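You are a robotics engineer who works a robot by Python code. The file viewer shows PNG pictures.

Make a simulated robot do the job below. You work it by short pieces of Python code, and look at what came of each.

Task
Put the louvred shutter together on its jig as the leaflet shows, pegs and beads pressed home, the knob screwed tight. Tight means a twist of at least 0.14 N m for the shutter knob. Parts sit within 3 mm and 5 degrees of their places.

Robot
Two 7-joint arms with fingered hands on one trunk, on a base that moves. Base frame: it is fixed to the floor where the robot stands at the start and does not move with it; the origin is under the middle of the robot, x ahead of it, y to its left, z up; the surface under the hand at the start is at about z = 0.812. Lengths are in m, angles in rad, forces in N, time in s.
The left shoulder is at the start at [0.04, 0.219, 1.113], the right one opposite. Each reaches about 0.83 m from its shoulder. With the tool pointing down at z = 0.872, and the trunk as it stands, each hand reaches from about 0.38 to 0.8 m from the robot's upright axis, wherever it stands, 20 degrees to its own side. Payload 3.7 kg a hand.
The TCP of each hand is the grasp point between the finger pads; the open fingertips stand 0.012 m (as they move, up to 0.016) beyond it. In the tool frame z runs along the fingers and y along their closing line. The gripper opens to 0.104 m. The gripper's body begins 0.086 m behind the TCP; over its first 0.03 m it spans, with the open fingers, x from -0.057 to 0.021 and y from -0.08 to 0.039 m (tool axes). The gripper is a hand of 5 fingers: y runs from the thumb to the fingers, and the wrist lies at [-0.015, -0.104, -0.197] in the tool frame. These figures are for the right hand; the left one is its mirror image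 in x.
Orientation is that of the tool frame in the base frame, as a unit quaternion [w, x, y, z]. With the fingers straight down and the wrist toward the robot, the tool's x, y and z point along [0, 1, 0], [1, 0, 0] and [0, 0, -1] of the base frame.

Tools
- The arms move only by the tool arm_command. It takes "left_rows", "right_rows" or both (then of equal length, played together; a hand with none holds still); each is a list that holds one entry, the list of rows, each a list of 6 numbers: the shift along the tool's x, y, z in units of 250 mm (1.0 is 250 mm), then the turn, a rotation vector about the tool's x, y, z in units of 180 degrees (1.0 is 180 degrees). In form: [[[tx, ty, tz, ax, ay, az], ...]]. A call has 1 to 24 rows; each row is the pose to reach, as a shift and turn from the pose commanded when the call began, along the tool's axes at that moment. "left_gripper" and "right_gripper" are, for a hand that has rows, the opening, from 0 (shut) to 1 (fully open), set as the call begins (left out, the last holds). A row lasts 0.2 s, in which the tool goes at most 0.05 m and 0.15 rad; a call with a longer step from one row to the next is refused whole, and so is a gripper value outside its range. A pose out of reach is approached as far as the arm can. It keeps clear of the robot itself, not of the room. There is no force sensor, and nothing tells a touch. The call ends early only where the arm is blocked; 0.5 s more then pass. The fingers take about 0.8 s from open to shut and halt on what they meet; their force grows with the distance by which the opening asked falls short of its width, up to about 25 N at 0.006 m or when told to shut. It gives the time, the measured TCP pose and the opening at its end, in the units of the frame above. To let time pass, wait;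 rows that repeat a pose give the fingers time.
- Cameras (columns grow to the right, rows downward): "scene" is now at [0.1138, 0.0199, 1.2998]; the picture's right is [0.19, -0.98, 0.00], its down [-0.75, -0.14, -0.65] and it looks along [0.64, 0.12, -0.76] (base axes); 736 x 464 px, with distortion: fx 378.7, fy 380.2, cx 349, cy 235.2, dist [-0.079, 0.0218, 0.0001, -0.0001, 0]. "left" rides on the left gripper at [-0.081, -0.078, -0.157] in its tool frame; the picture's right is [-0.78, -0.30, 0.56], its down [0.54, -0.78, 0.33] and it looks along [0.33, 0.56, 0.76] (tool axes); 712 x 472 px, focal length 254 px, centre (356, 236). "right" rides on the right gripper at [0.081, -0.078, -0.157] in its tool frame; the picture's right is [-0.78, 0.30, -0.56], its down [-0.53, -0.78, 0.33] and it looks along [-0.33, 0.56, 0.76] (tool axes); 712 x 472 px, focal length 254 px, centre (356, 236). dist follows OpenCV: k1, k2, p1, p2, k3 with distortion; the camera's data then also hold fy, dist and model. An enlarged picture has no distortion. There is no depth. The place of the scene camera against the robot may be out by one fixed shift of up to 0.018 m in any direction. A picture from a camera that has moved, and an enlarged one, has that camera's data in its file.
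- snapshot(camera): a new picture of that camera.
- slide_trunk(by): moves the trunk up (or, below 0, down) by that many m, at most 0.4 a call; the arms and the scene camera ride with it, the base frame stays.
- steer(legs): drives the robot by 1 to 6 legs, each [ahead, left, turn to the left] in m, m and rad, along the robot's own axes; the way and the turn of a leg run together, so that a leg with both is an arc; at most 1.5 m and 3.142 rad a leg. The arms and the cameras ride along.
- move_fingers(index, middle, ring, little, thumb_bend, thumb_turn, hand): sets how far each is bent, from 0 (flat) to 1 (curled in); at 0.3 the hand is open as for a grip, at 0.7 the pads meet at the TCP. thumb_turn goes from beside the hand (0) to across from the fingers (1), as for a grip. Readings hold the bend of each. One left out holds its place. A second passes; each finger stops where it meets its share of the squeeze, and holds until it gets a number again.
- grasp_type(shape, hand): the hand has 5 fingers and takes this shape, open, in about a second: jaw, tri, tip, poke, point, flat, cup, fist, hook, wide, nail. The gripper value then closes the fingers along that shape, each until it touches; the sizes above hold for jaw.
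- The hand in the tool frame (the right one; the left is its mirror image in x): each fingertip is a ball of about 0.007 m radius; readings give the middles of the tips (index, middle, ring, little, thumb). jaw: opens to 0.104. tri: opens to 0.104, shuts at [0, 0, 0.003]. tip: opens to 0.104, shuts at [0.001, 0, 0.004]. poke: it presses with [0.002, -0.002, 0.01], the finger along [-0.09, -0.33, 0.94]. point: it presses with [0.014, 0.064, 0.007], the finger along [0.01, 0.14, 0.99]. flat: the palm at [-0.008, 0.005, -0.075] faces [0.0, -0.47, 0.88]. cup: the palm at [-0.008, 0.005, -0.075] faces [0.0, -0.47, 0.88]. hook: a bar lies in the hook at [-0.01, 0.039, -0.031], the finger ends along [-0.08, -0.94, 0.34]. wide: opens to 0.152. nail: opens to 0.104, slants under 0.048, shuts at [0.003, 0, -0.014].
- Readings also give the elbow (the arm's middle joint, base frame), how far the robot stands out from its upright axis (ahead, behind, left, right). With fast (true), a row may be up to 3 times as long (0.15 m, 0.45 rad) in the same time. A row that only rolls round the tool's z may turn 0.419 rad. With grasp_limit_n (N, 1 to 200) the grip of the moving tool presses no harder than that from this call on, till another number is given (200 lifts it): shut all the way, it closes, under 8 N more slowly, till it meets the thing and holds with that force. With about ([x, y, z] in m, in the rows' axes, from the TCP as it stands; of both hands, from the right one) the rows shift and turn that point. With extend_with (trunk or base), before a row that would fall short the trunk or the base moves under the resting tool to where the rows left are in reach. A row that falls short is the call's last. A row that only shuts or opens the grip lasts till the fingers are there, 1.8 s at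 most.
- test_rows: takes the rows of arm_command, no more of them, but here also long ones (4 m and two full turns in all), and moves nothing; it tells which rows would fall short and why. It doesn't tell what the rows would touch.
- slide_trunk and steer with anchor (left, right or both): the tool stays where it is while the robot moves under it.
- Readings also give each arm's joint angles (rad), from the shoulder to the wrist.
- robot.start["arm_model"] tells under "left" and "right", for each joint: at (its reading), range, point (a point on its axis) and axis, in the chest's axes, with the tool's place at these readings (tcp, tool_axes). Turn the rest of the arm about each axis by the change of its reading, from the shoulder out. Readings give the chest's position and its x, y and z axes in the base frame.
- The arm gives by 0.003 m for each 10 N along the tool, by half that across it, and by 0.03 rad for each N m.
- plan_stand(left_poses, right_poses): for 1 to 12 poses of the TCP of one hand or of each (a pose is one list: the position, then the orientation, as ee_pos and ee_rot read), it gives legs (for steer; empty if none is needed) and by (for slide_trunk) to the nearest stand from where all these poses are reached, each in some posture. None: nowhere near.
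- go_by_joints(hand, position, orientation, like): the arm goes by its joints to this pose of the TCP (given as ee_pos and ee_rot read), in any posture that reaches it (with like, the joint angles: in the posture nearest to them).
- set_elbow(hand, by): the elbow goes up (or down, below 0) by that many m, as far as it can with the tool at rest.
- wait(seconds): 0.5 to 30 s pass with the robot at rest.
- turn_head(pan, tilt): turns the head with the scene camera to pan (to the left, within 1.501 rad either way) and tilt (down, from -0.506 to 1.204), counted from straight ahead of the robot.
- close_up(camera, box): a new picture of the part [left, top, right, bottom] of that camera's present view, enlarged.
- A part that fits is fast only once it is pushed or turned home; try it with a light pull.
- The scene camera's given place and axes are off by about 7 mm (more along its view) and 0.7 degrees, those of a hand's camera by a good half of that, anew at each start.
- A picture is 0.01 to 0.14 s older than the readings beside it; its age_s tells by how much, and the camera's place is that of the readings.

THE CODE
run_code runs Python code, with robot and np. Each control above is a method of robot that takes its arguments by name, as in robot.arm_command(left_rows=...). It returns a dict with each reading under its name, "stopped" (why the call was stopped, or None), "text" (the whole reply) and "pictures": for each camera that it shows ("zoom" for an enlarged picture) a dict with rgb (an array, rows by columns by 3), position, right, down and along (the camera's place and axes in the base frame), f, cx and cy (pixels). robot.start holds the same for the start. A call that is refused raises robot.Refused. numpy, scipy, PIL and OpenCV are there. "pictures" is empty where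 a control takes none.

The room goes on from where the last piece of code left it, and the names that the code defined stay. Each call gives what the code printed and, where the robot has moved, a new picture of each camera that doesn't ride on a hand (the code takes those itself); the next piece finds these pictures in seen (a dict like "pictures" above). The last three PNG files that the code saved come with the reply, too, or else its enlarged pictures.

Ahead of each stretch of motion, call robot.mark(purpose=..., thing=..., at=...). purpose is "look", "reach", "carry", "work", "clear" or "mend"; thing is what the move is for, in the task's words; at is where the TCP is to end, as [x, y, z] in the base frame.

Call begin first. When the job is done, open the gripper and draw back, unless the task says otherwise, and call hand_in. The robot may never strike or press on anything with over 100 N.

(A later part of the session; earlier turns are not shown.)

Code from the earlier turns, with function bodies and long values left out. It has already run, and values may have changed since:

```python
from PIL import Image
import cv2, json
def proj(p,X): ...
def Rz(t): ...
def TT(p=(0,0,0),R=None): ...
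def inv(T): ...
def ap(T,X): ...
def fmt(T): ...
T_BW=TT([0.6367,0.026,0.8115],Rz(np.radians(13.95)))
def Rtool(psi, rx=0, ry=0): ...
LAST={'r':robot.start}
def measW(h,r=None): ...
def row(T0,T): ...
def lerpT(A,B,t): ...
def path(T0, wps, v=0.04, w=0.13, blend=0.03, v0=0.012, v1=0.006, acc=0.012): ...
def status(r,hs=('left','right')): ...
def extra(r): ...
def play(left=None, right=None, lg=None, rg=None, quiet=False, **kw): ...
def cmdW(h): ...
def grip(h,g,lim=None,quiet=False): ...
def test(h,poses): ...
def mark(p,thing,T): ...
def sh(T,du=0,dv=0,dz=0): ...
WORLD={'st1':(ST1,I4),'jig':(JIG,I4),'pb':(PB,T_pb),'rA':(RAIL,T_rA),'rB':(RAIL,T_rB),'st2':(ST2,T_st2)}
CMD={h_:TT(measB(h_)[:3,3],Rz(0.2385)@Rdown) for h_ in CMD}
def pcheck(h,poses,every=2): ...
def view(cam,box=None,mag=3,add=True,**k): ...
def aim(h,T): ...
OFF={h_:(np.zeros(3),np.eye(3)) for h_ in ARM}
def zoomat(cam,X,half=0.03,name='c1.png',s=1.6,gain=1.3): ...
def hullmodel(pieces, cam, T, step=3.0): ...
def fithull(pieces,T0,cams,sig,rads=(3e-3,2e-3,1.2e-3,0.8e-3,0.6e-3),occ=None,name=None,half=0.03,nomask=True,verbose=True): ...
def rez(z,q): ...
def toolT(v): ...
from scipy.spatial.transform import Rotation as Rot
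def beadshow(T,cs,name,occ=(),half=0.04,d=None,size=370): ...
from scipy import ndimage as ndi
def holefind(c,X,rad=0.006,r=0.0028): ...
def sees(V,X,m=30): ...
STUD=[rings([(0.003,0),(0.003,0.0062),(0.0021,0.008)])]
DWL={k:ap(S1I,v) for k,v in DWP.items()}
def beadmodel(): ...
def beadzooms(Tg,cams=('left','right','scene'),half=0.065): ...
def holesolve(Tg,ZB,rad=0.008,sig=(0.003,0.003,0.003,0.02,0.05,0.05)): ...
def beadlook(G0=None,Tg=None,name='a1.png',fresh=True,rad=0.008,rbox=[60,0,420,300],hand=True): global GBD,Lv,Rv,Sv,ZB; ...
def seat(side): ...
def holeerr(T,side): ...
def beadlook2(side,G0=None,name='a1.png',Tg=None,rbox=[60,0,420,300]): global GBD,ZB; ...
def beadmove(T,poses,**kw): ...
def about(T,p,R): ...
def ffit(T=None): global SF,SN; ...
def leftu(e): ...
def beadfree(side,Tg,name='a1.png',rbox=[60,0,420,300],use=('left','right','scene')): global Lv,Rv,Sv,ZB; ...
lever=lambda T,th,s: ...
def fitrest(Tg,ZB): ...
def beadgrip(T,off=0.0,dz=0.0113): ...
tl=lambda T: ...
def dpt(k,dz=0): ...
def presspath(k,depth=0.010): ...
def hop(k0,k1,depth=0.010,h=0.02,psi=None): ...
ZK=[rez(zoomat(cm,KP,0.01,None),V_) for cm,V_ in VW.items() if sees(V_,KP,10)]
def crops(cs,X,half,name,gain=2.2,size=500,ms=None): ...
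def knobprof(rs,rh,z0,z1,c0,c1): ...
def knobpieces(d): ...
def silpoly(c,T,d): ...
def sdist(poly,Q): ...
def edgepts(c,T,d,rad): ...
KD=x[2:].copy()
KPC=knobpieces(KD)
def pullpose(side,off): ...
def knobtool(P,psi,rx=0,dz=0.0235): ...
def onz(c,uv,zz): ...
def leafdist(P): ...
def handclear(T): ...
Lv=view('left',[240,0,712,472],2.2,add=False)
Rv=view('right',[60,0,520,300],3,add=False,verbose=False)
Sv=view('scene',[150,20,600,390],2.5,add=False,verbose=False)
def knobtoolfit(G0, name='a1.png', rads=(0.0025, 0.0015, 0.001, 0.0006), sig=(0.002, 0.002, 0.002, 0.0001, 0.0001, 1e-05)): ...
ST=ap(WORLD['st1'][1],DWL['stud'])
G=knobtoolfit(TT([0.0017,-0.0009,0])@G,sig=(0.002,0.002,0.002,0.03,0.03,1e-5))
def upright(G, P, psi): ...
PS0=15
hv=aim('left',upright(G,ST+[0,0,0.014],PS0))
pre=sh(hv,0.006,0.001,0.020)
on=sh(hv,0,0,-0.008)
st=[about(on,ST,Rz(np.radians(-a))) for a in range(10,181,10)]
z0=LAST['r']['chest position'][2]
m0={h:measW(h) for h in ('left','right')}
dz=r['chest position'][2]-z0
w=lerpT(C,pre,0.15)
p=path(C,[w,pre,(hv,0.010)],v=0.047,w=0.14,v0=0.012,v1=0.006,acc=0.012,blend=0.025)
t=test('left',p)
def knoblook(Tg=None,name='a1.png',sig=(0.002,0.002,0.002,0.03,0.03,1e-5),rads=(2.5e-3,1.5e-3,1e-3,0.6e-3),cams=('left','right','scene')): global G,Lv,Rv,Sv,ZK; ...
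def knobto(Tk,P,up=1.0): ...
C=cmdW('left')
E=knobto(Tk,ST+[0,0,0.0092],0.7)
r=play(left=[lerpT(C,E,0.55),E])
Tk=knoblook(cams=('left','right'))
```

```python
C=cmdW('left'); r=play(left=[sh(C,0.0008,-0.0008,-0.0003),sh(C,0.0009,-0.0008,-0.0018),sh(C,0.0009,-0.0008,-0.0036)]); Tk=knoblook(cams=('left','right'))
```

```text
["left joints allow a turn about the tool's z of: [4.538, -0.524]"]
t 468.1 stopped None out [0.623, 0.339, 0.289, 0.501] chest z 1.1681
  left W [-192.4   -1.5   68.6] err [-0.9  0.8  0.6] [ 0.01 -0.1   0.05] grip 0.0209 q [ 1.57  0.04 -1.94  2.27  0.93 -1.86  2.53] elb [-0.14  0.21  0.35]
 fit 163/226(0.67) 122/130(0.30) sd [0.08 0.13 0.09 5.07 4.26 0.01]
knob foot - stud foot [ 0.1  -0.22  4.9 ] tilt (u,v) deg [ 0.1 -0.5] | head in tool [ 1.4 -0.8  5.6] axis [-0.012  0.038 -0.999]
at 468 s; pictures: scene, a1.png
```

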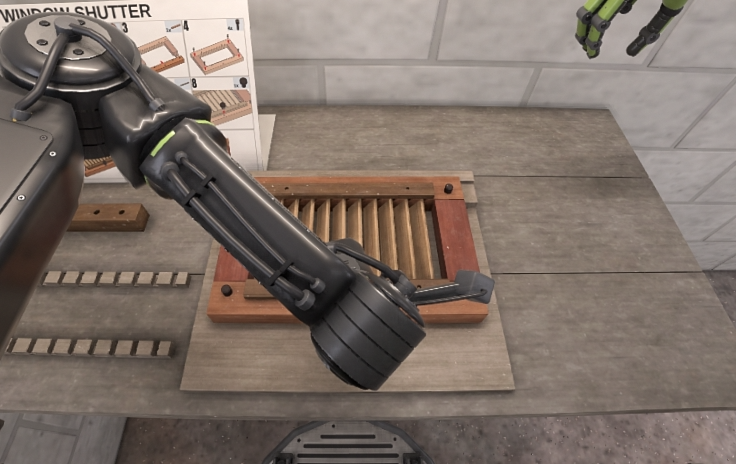

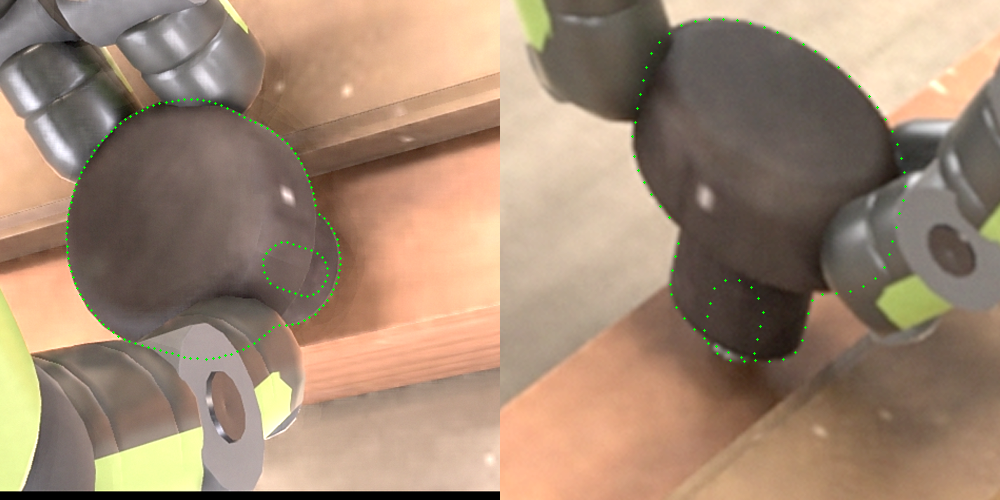

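```python
C=cmdW('left'); r=play(left=[sh(C,0,0.0001,-0.0015),sh(C,0,0.0001,-0.003)]); Tk=knoblook(cams=('left','right'))
```

```text
["left joints allow a turn about the tool's z of: [2.094, -0.524]"]
t 468.7 stopped None out [0.622, 0.339, 0.289, 0.501] chest z 1.1682
  left W [-192.5   -0.6   66.9] err [-1.   1.5  1.9] [-0.06 -0.18 -0.05] grip 0.0209 q [ 1.56  0.04 -1.94  2.27  0.92 -1.86  2.53] elb [-0.14  0.21  0.35]
 fit 188/227(0.51) 121/131(0.23) sd [0.07 0.11 0.08 4.46 4.24 0.01]
knob foot - stud foot [ 0.39 -0.51  3.48] tilt (u,v) deg [0.1 0.5] | head in tool [ 1.4 -0.7  5.3] axis [ 0.004  0.043 -0.999]
at 469 s; pictures: scene, a1.png
```

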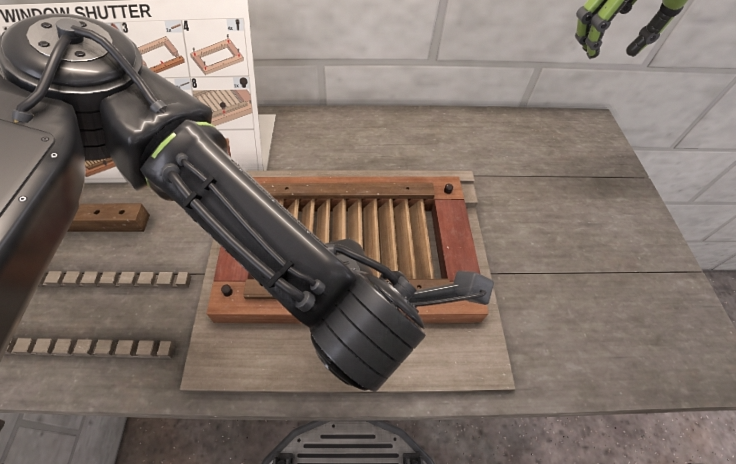

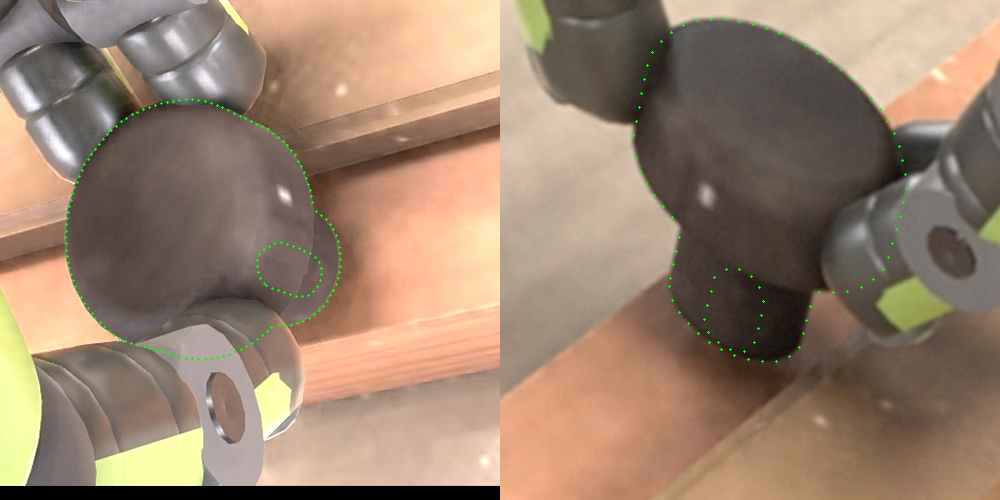

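```python
def ease(total,step,first=0.45):
    n=int(np.ceil(total/step+2*(1-first))); w=np.ones(n); w[0]=w[-1]=first; return np.cumsum(w)/w.sum()*total
C=cmdW('left'); ax=ap(C@G,[0,0,0.0235]); A=ease(160,8.3)
p=[sh(about(C,ax,Rz(np.radians(-a))),0,0,-0.0005*a/180) for a in A]; t=test('left',p); print(len(p),t[:80]); assert t.startswith('every row')
r=play(left=p); print(r['left_fingertips']); Tk=knoblook(Tg=TT(ST+[0,0,0.003]),cams=('left','right','scene'))
```

```text
21 every row is in reach
left fingertips at the last pose, as now bent (base frame)
["left joints allow a turn about the tool's z of: [5.585, -3.316]"]
t 473.3 stopped None out [0.622, 0.341, 0.321, 0.502] chest z 1.165
  left W [-192.4    0.3   65.6] err [1.2 0.4 1.1] [ 0.26 -0.06 -0.3 ] grip 0.0212 q [ 1.96  0.16 -2.37  1.8  -0.29  0.79  1.25] elb [-0.16  0.26  0.46]
[[-0.0083, 0.015, 0.0038], [0.0075, 0.0165, 0.0041], [0.0253, -0.0042, -0.0663], [0.0362, -0.0058, -0.0702], [-0.0003, -0.0195, 0.0026]]
 fit 176/224(0.52) 81/102(0.44) 60/79(0.61) sd [0.08 0.09 0.06 4.44 4.02 0.01]
knob foot - stud foot [ 0.4  -0.41  3.07] tilt (u,v) deg [0.4 0.3] | head in tool [ 1.4 -1.   5.1] axis [-0.008  0.027 -1.   ]
at 473 s; pictures: scene, a1.png
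```

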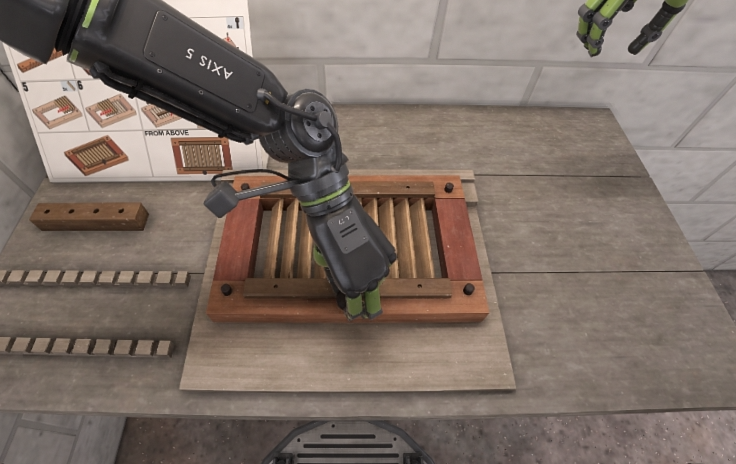

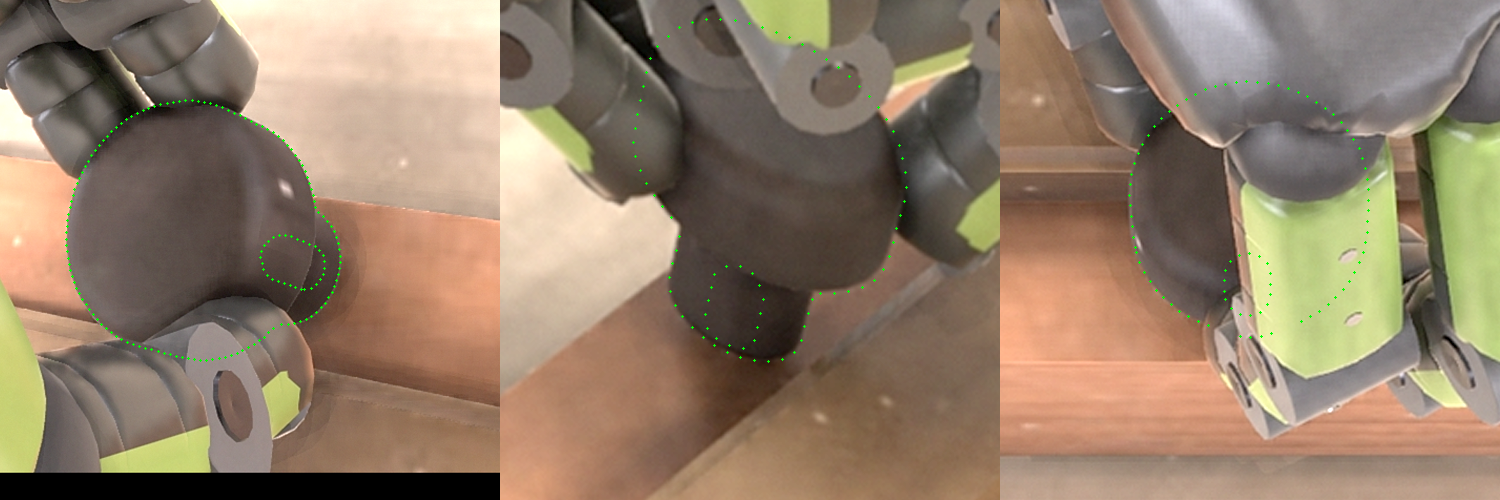

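```python
C=cmdW('left'); ax=ap(C@G,[0,0,0.0235]); psi_now=np.degrees(np.arctan2(C[1,1],C[0,1])); print(psi_now)
p=[about(C,ax,Rz(np.radians(-a))) for a in range(15,301,15)]; print(test('left',p)[:500]); 
pb=[about(C,ax,Rz(np.radians(a))) for a in range(15,211,15)]; print(test('left',pb)[:500]); pcheck('left',p,2)
```

```text
-144.97978564978118
every row is in reach
left fingertips at the last pose, as now bent (base frame): [[0.44, -0.042, 0.874], [0.456, -0.039, 0.874], [0.465, -0.011, 0.943], [0.476, -0.005, 0.947], [0.437, -0.006, 0.874]]
every row is in reach
left fingertips at the last pose, as now bent (base frame): [[0.457, -0.01, 0.874], [0.441, -0.005, 0.874], [0.42, -0.025, 0.943], [0.407, -0.025, 0.947], [0.442, -0.043, 0.874]]
0 [-0.193  0.     0.065] D 0.431 e 0.0000 sw 134 [ 1.92  0.11 -2.34  1.71 -0.36  0.97  1.12] sw 50..150 elbow v max 0.305
2 [-0.193  0.001  0.065] D 0.458 e 0.0000 sw 134 [ 1.89 -0.04 -2.29  1.58 -0.51  1.25  0.85] sw 70..150 elbow v max 0.251
4 [-0.192  0.001  0.065] D 0.463 e 0.0000 sw 134 [ 1.89 -0.18 -2.25  1.56 -0.69  1.43  0.57] sw 90..150 elbow v max 0.206
6 [-0.191  0.     0.065] D 0.446 e 0.0000 sw 136 [ 1.93 -0.27 -2.22  1.64 -0.91  1.48  0.31] sw 100..140 elbow v max 0.172
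8 [-0.191 -0.     0.065] D 0.409 e 0.0000 sw 138 [ 2.   -0.33 -2.2   1.81 -1.17  1.45  0.09] sw 100..140 elbow v max 0.162
10 [-0.191 -0.001  0.065] D 0.357 e 0.0000 sw 141 [ 2.08 -0.35 -2.2   2.03 -1.48  1.35 -0.09] sw 100..140 elbow v max 0.172
12 [-0.191 -0.002  0.065] D 0.302 e 0.0001 sw 145 [ 2.15 -0.32 -2.25  2.24 -1.87  1.22 -0.23] sw -20..150 elbow v max 0.205
14 [-0.192 -0.002  0.065] D 0.260 e 0.0001 sw 151 [ 2.19 -0.24 -2.39  2.4  -2.38  1.07 -0.38] sw -10..160 elbow v max 0.300
16 [-0.192 -0.002  0.065] D 0.257 e 0.0127 sw 152 [ 2.2  -0.06 -2.52  2.41 -2.81  0.81 -0.71] sw 40..140 elbow v max 0.366
18 [-0.193 -0.002  0.065] D 0.280 e 0.0000 sw 130 [ 1.98  0.37 -2.4   2.32 -2.78  0.45 -1.64] sw 0..130 elbow v max 0.402
19 [-0.193 -0.002  0.065] D 0.305 e 0.0001 sw 135 [ 2.04  0.33 -2.47  2.23 -2.81  0.16 -1.77] sw 10..130 elbow v max 0.392
at 473 s; pictures: scene
```

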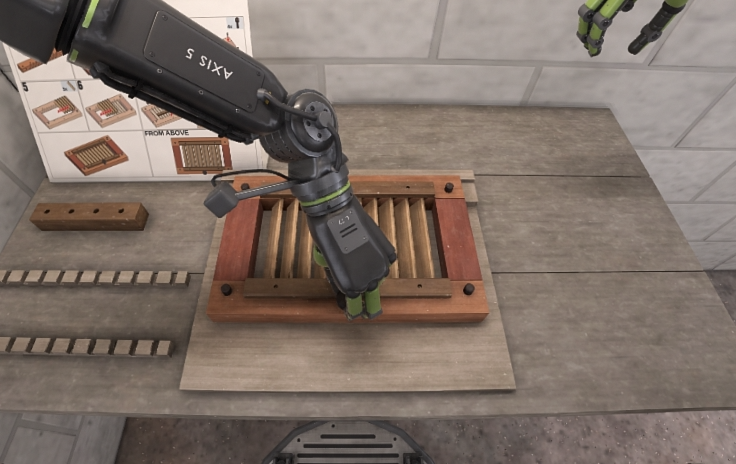

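```python
def psiof(T): return np.degrees(np.arctan2(T[1,1],T[0,1]))
def rollpose(axis,psi,head=(0.0014,-0.0008,0.0051)): R=Rtool(psi); return TT(np.array(axis)-R@np.array(head),R)
C=cmdW('left'); AX=ap(C,[0.0014,-0.0008,0.0051]); print(AX,fmt(rollpose(AX,-145)),fmt(C))
A=ease(205-6,12); bias=np.array([0.0008,-0.0005,0])
p=[rollpose(AX,-151)]+[rollpose(AX+bias*min(a/90,1)+[0,0,-0.001*a/360],-151-a) for a in np.r_[np.linspace(0,A[-2],len(A))[1:],A[-1]]]
print(len(p),np.diff([psiof(T) for T in p]).round(1)); t=test('left',p); assert t.startswith('every row'),t
r=play(left=p); print(r['left_fingertips']); Tk=knoblook(Tg=TT(ST+[0.0005,-0.0005,0.0025]),cams=('left','right'))
```

```text
[-0.1923 -0.0009  0.0594] mm [-193.78   -0.2    64.52] deg [159.66 -83.11   0.  ] mm [-193.61   -0.11   64.55] deg [158.14 -82.3   -1.93]
19 [-11.4 -11.4 348.6 -11.4 -11.4 -11.4 -11.4 -11.4 -11.4 -11.4 -11.4 -11.4 -11.4 -11.4 -11.4 -11.4 -11.4  -5.3]
["left joints allow a turn about the tool's z of: [2.094, -4.538]"]
t 477.5 stopped None out [0.623, 0.343, 0.289, 0.501] chest z 1.1632
  left W [-191.2   -2.2   64.9] err [-0.7  0.4  0.9] [ 0.23 -0.1  -0.29] grip 0.0202 q [ 1.7   0.04 -2.01  2.29 -2.17  1.68 -0.65] elb [-0.14  0.21  0.38]
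[[-0.0085, 0.0151, 0.0046], [0.0097, 0.0172, 0.0036], [0.0253, -0.0042, -0.0663], [0.0362, -0.0058, -0.0702], [0.0006, -0.0203, 0.0032]]
 fit 180/222(0.44) 117/123(0.29) sd [0.08 0.12 0.09 4.82 4.6  0.01]
knob foot - stud foot [ 0.36 -0.7   2.5 ] tilt (u,v) deg [0.4 0.6] | head in tool [ 2.2 -1.1  5.1] axis [ 0.016  0.012 -1.   ]
at 478 s; pictures: scene, a1.png
```

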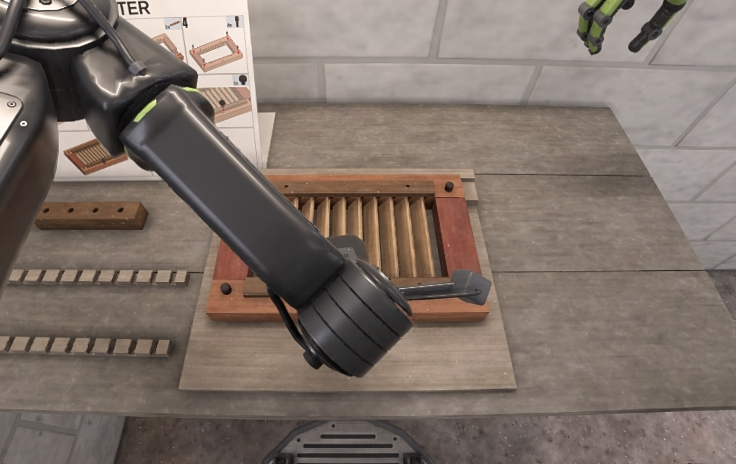

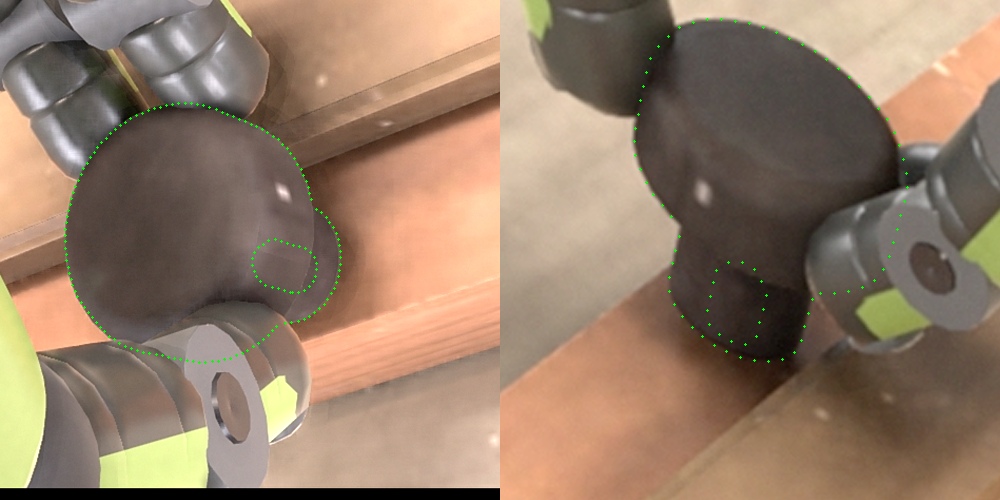

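```python
HD=(0.0005,0.0,0.0043); PSA=-110
def swingback(psi0,g=0.42):
    global AX
    C=cmdW('left'); off=C[:3,3]-toolT(Lv)[:3,3]; print('cmd-true',(off*1000).round(1))
    K=ap(Tk,[0,0,0.0235]); AX=K+np.array([0.0,-0.001,0.0006])
    A=ease(PSA-psi0,21,0.4); p=[rollpose(AX,psi0+a,HD) for a in A]; p=[C,lerpT(C,p[0],1.0)]+p[1:]
    t=test('left',p); assert t.startswith('every row'),t
    mark('reach','shutter knob',p[-1]); return play(left=p,lg=g)
r=swingback(-350); print(r['left_fingertips']); Tk=knoblook(Tg=TT(Tk[:3,3]),sig=(0.002,0.002,0.002,0.01,0.01,1e-5)); print('cmd-true',((cmdW('left')[:3,3]-toolT(Lv)[:3,3])*1000).round(1))
```

```text
cmd-true [-0.1 -1.  -1.1]
Traceback (most recent call last):
  File "code244", line 9, in <module>
    r=swingback(-350); print(r['left_fingertips']); Tk=knoblook(Tg=TT(Tk[:3,3]),sig=(0.002,0.002,0.002,0.01,0.01,1e-5)); print('cmd-true',((cmdW('left')[:3,3]-toolT(Lv)[:3,3])*1000).round(1))
  File "code244", line 7, in swingback
    t=test('left',p); assert t.startswith('every row'),t
                             ~~~~~~~~~~~~^^^^^^^^^^^^^
AssertionError: left hand would fall short: row 11, 12, 13 (row 11: joint 3, 5 at its end (1 is at the shoulder); short by 0.001 m and 0.82 rad; another posture of the arm reaches the last pose; with extend_with the robot looks for a place from which the rows are in reach)
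left fingertips at the last pose, as now bent (base frame): [[0.434, -0.038, 0.874], [0.451, -0.042, 0.874], [0.469, -0.023, 0.944], [0.481, -0.022, 0.948], [0.447, -0.004, 0.875]]
at 478 s; pictures: scene
```

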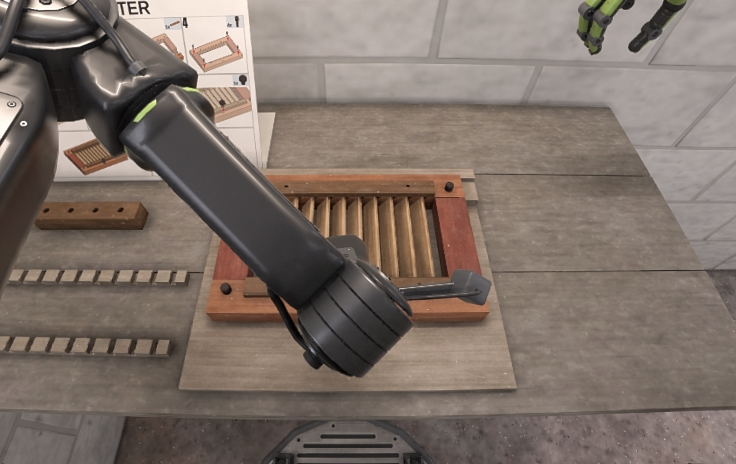

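```python
C=cmdW('left'); print(fmt(C),fmt(rollpose(AX,-350,HD)))
for tot,step in ((240,21),(240,15),(240,11),(210,21),(190,21),(180,21),(260,12)):
    A=ease(tot,step,0.4); p=[rollpose(AX,-350+a,HD) for a in A]; print(tot,step,len(p),test('left',p)[:150].split('\n')[0])
for tot in (30,60,90,120):
    p=[rollpose(AX,-350-a,HD) for a in np.arange(10,tot+1,10)]; print('fwd',tot,test('left',p)[:150].split('\n')[0])
pcheck('left',[rollpose(AX,-350+a,HD) for a in range(10,261,10)],2)
```

```text
mm [-190.49   -2.62   63.96] deg [115.7  137.89  -0.  ] mm [-191.67   -1.1    64.93] deg [115.7  137.89   0.  ]
240 21 13 left hand would fall short: row 10, 11, 12 (row 10: joint 3, 5 at its end (1 is at the shoulder); short by 0.001 m and 0.82 rad; another posture of th
240 15 18 left hand would fall short: row 14, 15, 16, 17 (row 14: joint 3, 5 at its end (1 is at the shoulder); short by 0.001 m and 0.82 rad; another posture o
240 11 24 left hand would fall short: row 18, 19, 20, 21, 22, 23 (row 18: joint 3, 5 at its end (1 is at the shoulder); short by 0.002 m and 0.942 rad; another 
210 21 12 left hand would fall short: row 10, 11, 12 (row 10: joint 3, 5 at its end (1 is at the shoulder); short by 0.001 m and 0.977 rad; another posture of t
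190 21 11 left hand would fall short: row 10, 11 (row 10: joint 3, 5 at its end (1 is at the shoulder); short by 0.001 m and 0.977 rad; another posture of the a
180 21 10 every row is in reach
260 12 23 left hand would fall short: row 16, 17, 18, 19, 20, 21 (row 16: joint 3, 5 at its end (1 is at the shoulder); short by 0.002 m and 0.942 rad; another 
fwd 30 every row is in reach
fwd 60 every row is in reach
fwd 90 every row is in reach
fwd 120 every row is in reach
0 [-0.192 -0.001  0.065] D 0.303 e 0.0000 sw 107 [ 1.66  0.01 -1.97  2.24 -2.08  1.76 -0.52] sw 100..150 elbow v max 0.213
2 [-0.191 -0.001  0.065] D 0.337 e 0.0000 sw 102 [ 1.59 -0.03 -1.9   2.11 -1.91  1.9  -0.28] sw 100..140 elbow v max 0.188
4 [-0.191 -0.001  0.065] D 0.372 e 0.0002 sw 99 [ 1.55 -0.07 -1.86  1.97 -1.73  1.96 -0.04] sw 100..140 elbow v max 0.175
6 [-0.191 -0.001  0.065] D 0.404 e 0.0000 sw 99 [ 1.54 -0.08 -1.84  1.83 -1.55  1.96  0.19] sw 100..140 elbow v max 0.170
8 [-0.191 -0.001  0.065] D 0.430 e 0.0000 sw 96 [ 1.51 -0.06 -1.8   1.72 -1.41  1.95  0.42] sw 100..140 elbow v max 0.173
10 [-0.191 -0.     0.065] D 0.447 e 0.0000 sw 94 [ 1.47 -0.02 -1.76  1.63 -1.3   1.91  0.66] sw 90..150 elbow v max 0.192
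12 [-0.191 -0.     0.065] D 0.456 e 0.0000 sw 92 [ 1.45  0.04 -1.72  1.59 -1.2   1.84  0.9 ] sw 90..150 elbow v max 0.211
14 [-0.192 -0.     0.065] D 0.456 e 0.0000 sw 90 [ 1.42  0.13 -1.68  1.59 -1.14  1.72  1.14] sw 70..150 elbow v max 0.239
16 [-0.192 -0.     0.065] D 0.446 e 0.0000 sw 89 [ 1.4   0.23 -1.65  1.64 -1.1   1.57  1.39] sw 60..150 elbow v max 0.270
18 [-0.192 -0.     0.065] D 0.427 e 0.0000 sw 88 [ 1.39  0.35 -1.64  1.73 -1.11  1.38  1.65] sw 50..150 elbow v max 0.305
20 [-0.192 -0.     0.065] D 0.400 e 0.0000 sw 89 [ 1.39  0.46 -1.64  1.85 -1.18  1.17  1.95] sw 40..140 elbow v max 0.339
22 [-0.192 -0.     0.065] D 0.368 e 0.0000 sw 90 [ 1.41  0.56 -1.68  1.98 -1.32  0.95  2.32] sw 30..140 elbow v max 0.368
24 [-0.192 -0.001  0.065] D 0.332 e 0.0001 sw 93 [ 1.45  0.63 -1.76  2.13 -1.61  0.78  2.83] sw 20..140 elbow v max 0.389
25 [-0.192 -0.001  0.065] D 0.315 e 0.0000 sw 59 [ 0.83  0.57 -1.09  2.19 -1.95  1.28  2.95] sw 10..140 elbow v max 0.375
at 478 s; pictures: scene
```

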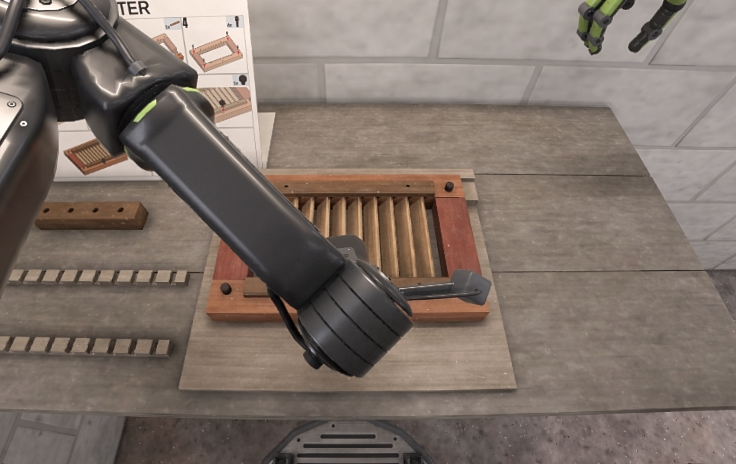

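```python
def rowsU(h,poses):
    o=[]; prev=np.zeros(3)
    for T in poses:
        v=np.array(row(CMD[h],T_BW@T)); w=v[3:]; n=np.linalg.norm(w)
        if n>1e-6:
            alt=w*(n-2)/n
            if np.linalg.norm(alt-prev)<np.linalg.norm(w-prev): w=alt
        prev=w; o.append([float(a) for a in np.r_[v[:3],w]])
    return o
def testU(poses): return robot.test_rows(left_rows=[rowsU('left',poses)])['text']
for tot,step in ((240,21),(220,21),(260,21)):
    A=ease(tot,step,0.4); p=[rollpose(AX,-350+a,HD) for a in A]; print(tot,np.round([x[5] for x in rowsU('left',p)],2),testU(p)[:200].split('\n')[0])
```

```text
240 [-0.05 -0.16 -0.27 -0.38 -0.5  -0.61 -0.72 -0.84 -0.95 -1.06 -1.18 -1.29 -1.33] every row is in reach
220 [-0.05 -0.16 -0.27 -0.38 -0.5  -0.61 -0.72 -0.84 -0.95 -1.06 -1.18 -1.22] every row is in reach
260 [-0.05 -0.16 -0.27 -0.38 -0.5  -0.61 -0.72 -0.84 -0.95 -1.06 -1.17 -1.29 -1.4  -1.44] every row is in reach
at 478 s; pictures: scene
```

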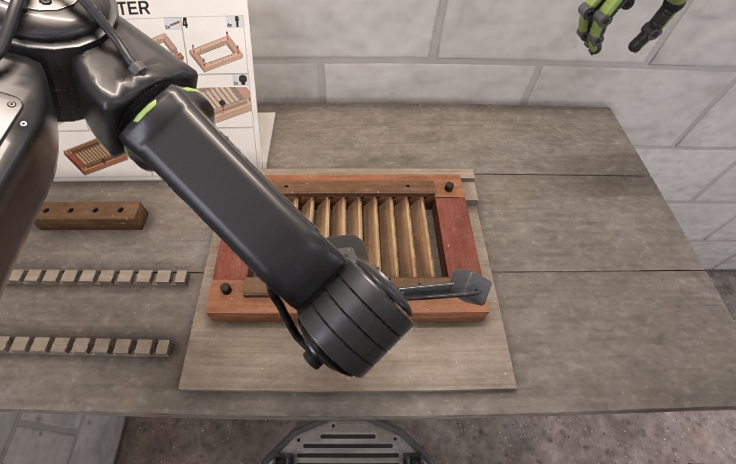

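```python
def playU(poses,g=None,lim=None):
    t=testU(poses); assert t.startswith('every row'),t
    a={'left_rows':[rowsU('left',poses)]}
    if g is not None: a['left_gripper']=float(g)
    if lim is not None: a['grasp_limit_n']=lim
    r=robot.arm_command(**a); LAST['r']=r; CMD['left']=T_BW@poses[-1]; print(extra(r)); status(r,('left',))
    if r['stopped']: raise RuntimeError(r['stopped'])
    return r
PSA=-120; PSB=-375
def swingback(psi0,psi1,g=0.42,off=(0.0,-0.001,0.0004)):
    global AX
    C=cmdW('left'); AX=ap(Tk,[0,0,0.0235])+np.array(off)
    p=[C]+[rollpose(AX,psi0+a,HD) for a in ease(psi1-psi0,21,0.4)]
    mark('reach','shutter knob',p[-1]); return playU(p,g)
r=swingback(-350,PSA); print(r['left_fingertips']); Tk=knoblook(Tg=TT(Tk[:3,3]),sig=(0.002,0.002,0.002,0.01,0.01,1e-5)); print('cmd-true',((cmdW('left')[:3,3]-toolT(Lv)[:3,3])*1000).round(1))
```

```text
["left joints allow a turn about the tool's z of: [6.109, -0.349]"]
t 481.6 stopped None out [0.623, 0.339, 0.431, 0.502] chest z 1.1682
  left W [-190.9   -0.8   64.9] err [ 1.3 -0.5  0.2] [-0.18  0.18 -0.14] grip 0.043 q [ 1.44  0.55 -1.74  1.98 -1.3   0.91  2.31] elb [-0.18  0.37  0.31]
[[-0.0087, 0.0283, 0.0036], [0.0092, 0.0291, 0.0045], [0.0254, -0.007, -0.056], [0.0362, -0.0082, -0.0614], [0.0003, -0.0298, 0.0032]]
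 fit 243/262(0.56) 98/100(0.28) 110/122(0.50) sd [0.07 0.08 0.06 3.85 3.31 0.01]
knob foot - stud foot [ 0.43 -0.58  2.57] tilt (u,v) deg [-0.1  0.3] | head in tool [ 0.2 -0.5  4.5] axis [-0.004  0.001 -1.   ]
cmd-true [ 0.1 -0.4  0.1]
at 482 s; pictures: scene, a1.png
```

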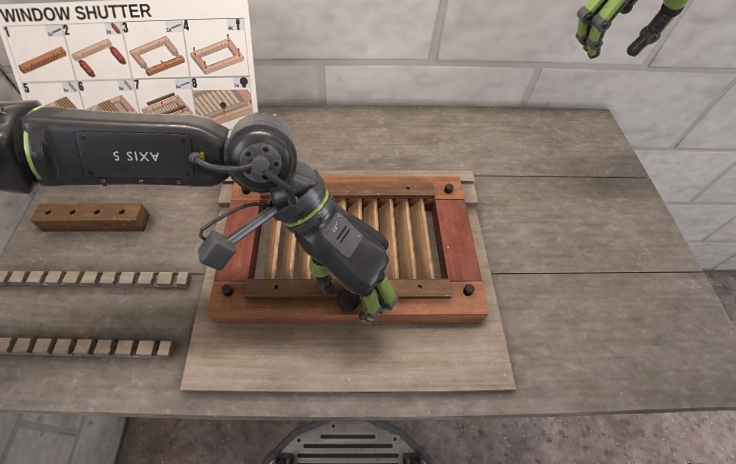

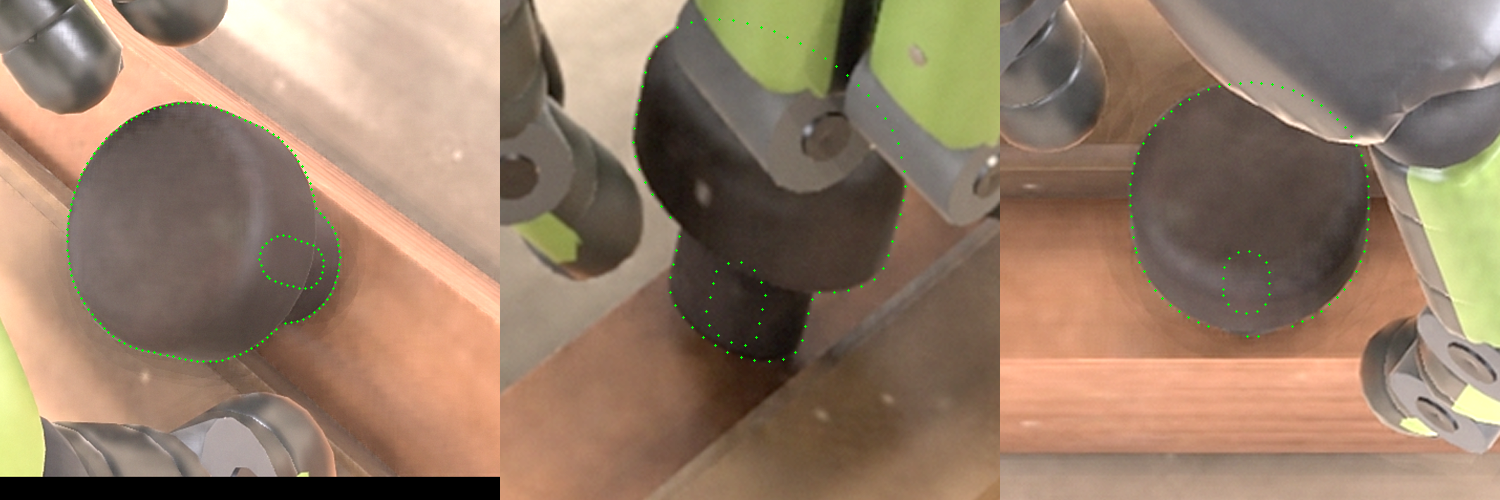

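```python
def stroke(psi0,psi1,lim,step=12.5,bias=(0.0007,-0.0003,0),close=True):
    mark('work','shutter knob',rollpose(AX,psi1,HD))
    if close: r=grip('left',0.0,lim=lim,quiet=True); print(r['left_fingertips'],r['left_grip_width'])
    return playU([rollpose(AX+np.array(bias)*min(a/90,1)+[0,0,-0.001*a/360],psi0-a,HD) for a in ease(psi0-psi1,step)])
r=stroke(PSA,PSB,10); print(r['left_fingertips']); Tk=knoblook(Tg=TT(Tk[:3,3]-[0,0,0.0007]),cams=('left','right'),sig=(0.002,0.002,0.002,0.01,0.01,1e-5))
```

```text
[[-0.0097, 0.0156, 0.004], [0.0093, 0.0175, 0.0037], [0.024, -0.0064, -0.0616], [0.0352, -0.0079, -0.067], [0.0006, -0.0193, 0.0028]] 0.02
["left joints allow a turn about the tool's z of: [1.571, -4.887]"]
t 488.3 stopped None out [0.622, 0.341, 0.339, 0.501] chest z 1.166
  left W [-192.1   -2.2   65.1] err [-1.  -0.8  1.1] [ 0.33 -0.35 -0.32] grip 0.0199 q [ 1.71  0.19 -2.08  2.39 -2.44  1.46 -1.02] elb [-0.15  0.26  0.39]
[[-0.0097, 0.0156, 0.004], [0.0093, 0.0175, 0.0037], [0.0253, -0.0046, -0.0651], [0.0369, -0.0062, -0.0712], [0.0006, -0.0193, 0.0028]]
 fit 206/231(0.47) 94/97(0.21) sd [0.08 0.1  0.07 4.33 4.36 0.01]
knob foot - stud foot [ 0.66 -0.46  1.73] tilt (u,v) deg [ 0.3 -0.1] | head in tool [ 0.6 -0.1  5.1] axis [ 0.006  0.011 -1.   ]
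at 488 s; pictures: scene, a1.png
```

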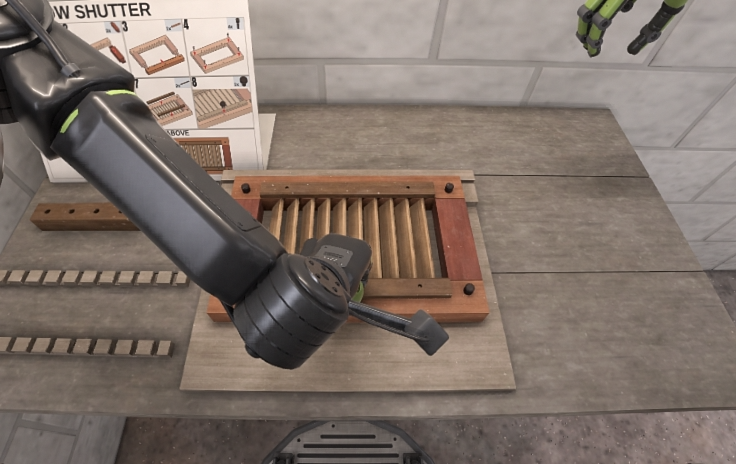

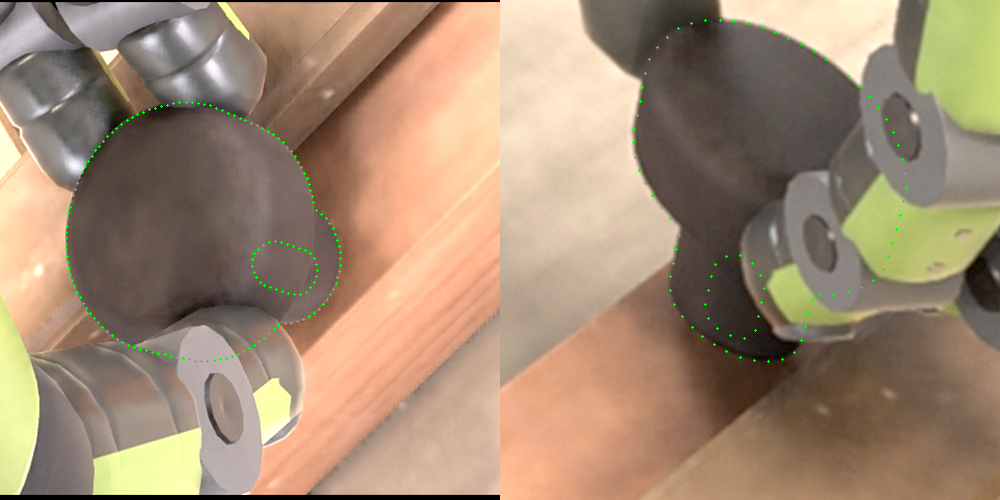

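```python
r=swingback(PSB,PSA,off=(0.0,-0.0006,0.0002)); Tk=knoblook(Tg=TT(Tk[:3,3]),sig=(0.002,0.002,0.002,0.01,0.01,1e-5),name='a2.png')
assert np.abs(ap(G,[0,0,0.0235])-HD).max()<0.002
r=stroke(PSA,PSB,12); print(r['left_fingertips']); Tk=knoblook(Tg=TT(Tk[:3,3]-[0,0,0.0007]),cams=('left','right'),sig=(0.002,0.002,0.002,0.01,0.01,1e-5))
```

```text
["left joints allow a turn about the tool's z of: [6.109, -0.349]"]
t 492.6 stopped None out [0.623, 0.341, 0.43, 0.502] chest z 1.1666
  left W [-191.8   -0.3   63.8] err [ 0.1 -0.3  0.1] [-0.07  0.13 -0.14] grip 0.0427 q [ 1.49  0.54 -1.79  1.98 -1.26  0.87  2.29] elb [-0.18  0.37  0.32]
 fit 240/263(0.55) 93/96(0.29) 101/123(0.60) sd [0.07 0.08 0.06 3.94 3.35 0.01]
knob foot - stud foot [ 0.72 -0.55  1.89] tilt (u,v) deg [-0.1  0.3] | head in tool [ 0.3 -0.6  4.1] axis [-0.004 -0.002 -1.   ]
[[-0.0087, 0.0171, 0.0043], [0.0092, 0.0177, 0.0047], [0.0252, -0.0074, -0.0567], [0.0356, -0.0083, -0.0628], [0.0003, -0.0202, 0.0032]] 0.0188
["left joints allow a turn about the tool's z of: [1.571, -4.887]"]
t 498.8 stopped None out [0.622, 0.341, 0.34, 0.501] chest z 1.1668
  left W [-190.4   -0.7   63.4] err [0.5 0.3 0.4] [ 0.35  0.06 -0.16] grip 0.0185 q [ 1.71  0.19 -2.08  2.39 -2.43  1.44 -1.02] elb [-0.15  0.26  0.39]
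[[-0.0093, 0.017, 0.004], [0.0102, 0.0163, 0.0033], [0.0247, -0.0048, -0.0651], [0.0373, -0.0059, -0.0705], [0.0003, -0.0202, 0.0032]]
 fit 192/224(0.44) 94/98(0.31) sd [0.09 0.11 0.08 4.46 4.73 0.01]
knob foot - stud foot [ 0.91 -0.46  1.08] tilt (u,v) deg [ 0.5 -0. ] | head in tool [ 0.1 -0.6  4.5] axis [ 0.008  0.006 -1.   ]
at 499 s; pictures: scene, a2.png, a1.png
```

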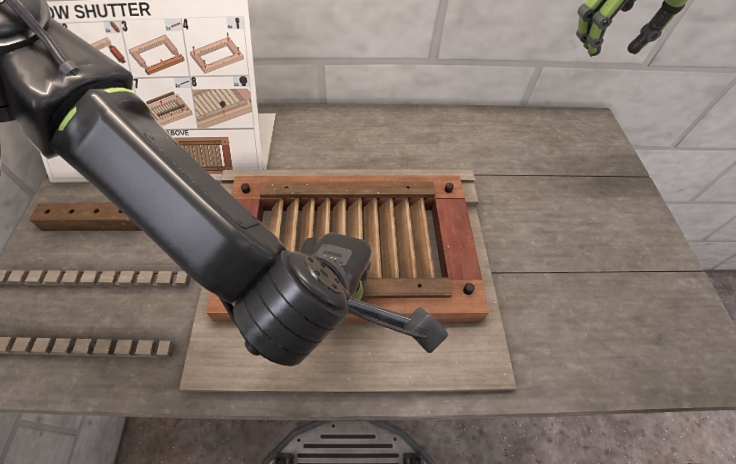

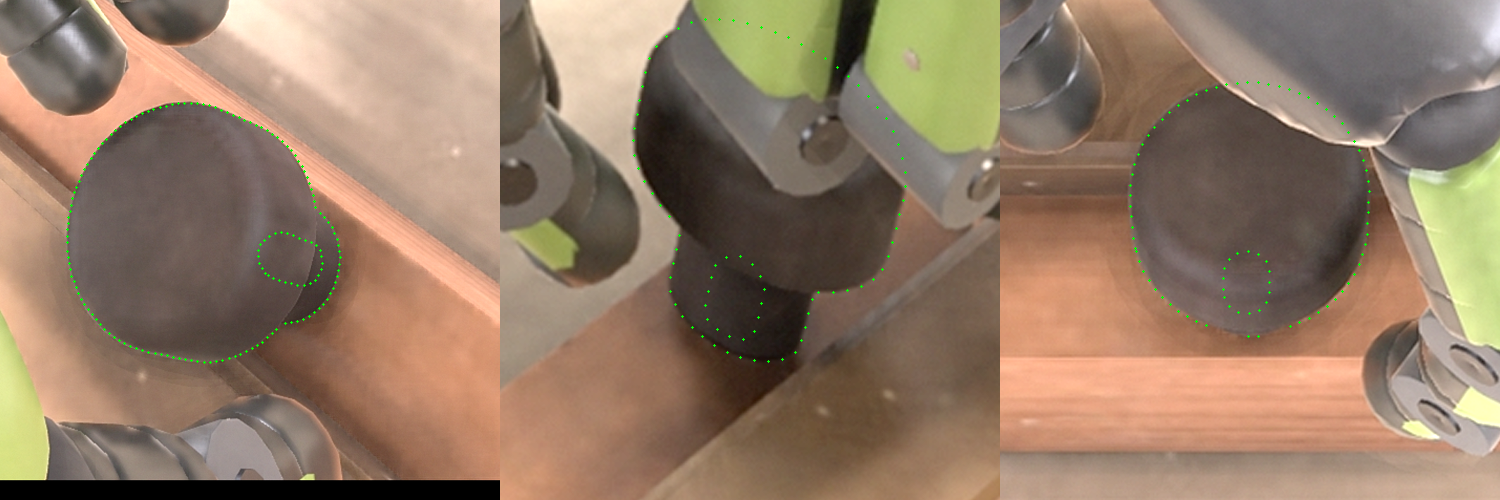

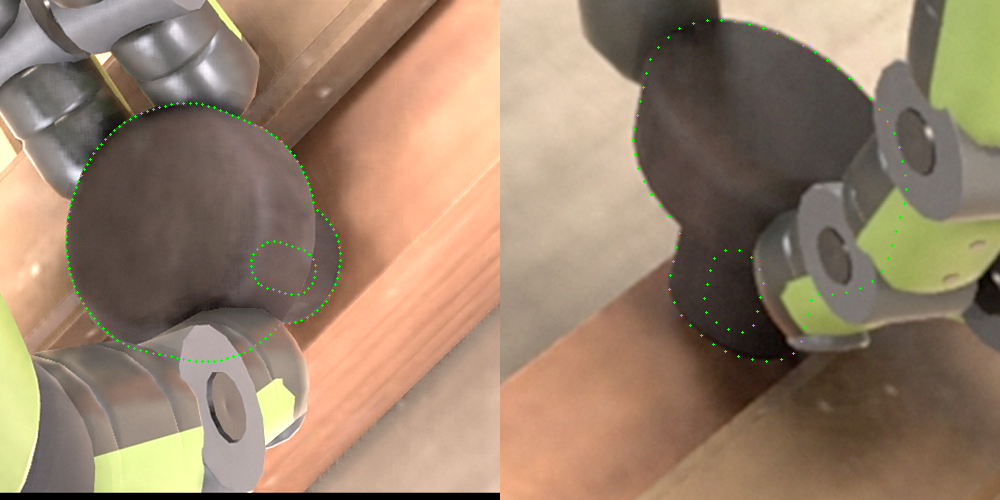

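```python
def unwrap(c,T,zs=np.arange(0.030,0.0185,-0.00015),az=np.arange(-180,180,0.6)):
    a=np.radians(az); P=np.stack([KD[1]*np.cos(a)[None]+0*zs[:,None],KD[1]*np.sin(a)[None]+0*zs[:,None],zs[:,None]+0*a[None]],-1).reshape(-1,3)+T[:3,3]
    uv=proj(c,P).reshape(len(zs),len(az),2).astype(np.float32); im=cv2.remap(c['rgb'],uv[...,0],uv[...,1],cv2.INTER_LINEAR).astype(float)
    d=c['position']-T[:3,3]; vis=(np.cos(a)*d[0]+np.sin(a)*d[1])/np.hypot(d[0],d[1])>0.15; im[:,~vis]=0; return im,az,zs,vis
def speck(T,name='a3.png'):
    ims=[]; out=[]
    for c in ZK:
        im,az,zs,vis=unwrap(c,T); g=im.mean(2); d=ndi.gaussian_filter(g,3)-ndi.median_filter(g,25); m=(zs[:,None]>0.0225)&(zs[:,None]<0.028)&ndi.binary_erosion(vis,iterations=10)[None]&(ndi.median_filter(g,25)<75); d[~m]=-99
        i,j=np.unravel_index(d.argmax(),d.shape); out.append((c['cam'],round(az[j],1),round(zs[i]*1000,1),round(d[i,j],1)))
        a=(im*2.2).clip(0,255).astype(np.uint8); a=cv2.resize(a,None,fx=2,fy=2)
        for t in range(-180,180,30): x=int((t+180)/0.6*2); cv2.line(a,(x,0),(x,8),(255,255,0)); cv2.putText(a,str(t),(x+2,16),0,0.4,(255,255,0))
        ims.append(a)
    if name: Image.fromarray(np.vstack(ims)).save(name)
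    print('speck (cam, azimuth, height, contrast)',out); return out
r=swingback(PSB,PSA,off=(0.0,-0.0006,0.0002)); Tk=knoblook(Tg=TT(Tk[:3,3]),sig=(0.002,0.002,0.002,0.01,0.01,1e-5),name='a2.png'); s0=speck(Tk)
```

```text
["left joints allow a turn about the tool's z of: [6.109, -0.349]"]
t 503.1 stopped None out [0.623, 0.34, 0.432, 0.502] chest z 1.168
  left W [-190.6    0.3   63.7] err [1.  0.3 0.6] [-0.28  0.22  0.43] grip 0.0439 q [ 1.43  0.55 -1.73  1.98 -1.31  0.91  2.31] elb [-0.18  0.37  0.31]
 fit 235/262(0.52) 100/103(0.35) 104/120(0.49) sd [0.08 0.09 0.06 4.13 3.45 0.01]
knob foot - stud foot [ 0.93 -0.42  1.19] tilt (u,v) deg [0.  0.1] | head in tool [-0.2 -0.1  4.5] axis [ 0.002  0.004 -1.   ]
speck (cam, azimuth, height, contrast) [('left', np.float64(124.2), np.float64(25.6), np.float64(52.4)), ('right', np.float64(7.2), np.float64(27.0), np.float64(2.3)), ('scene', np.float64(123.0), np.float64(25.5), np.float64(45.2))]
at 503 s; pictures: scene, a2.png, a3.png
```

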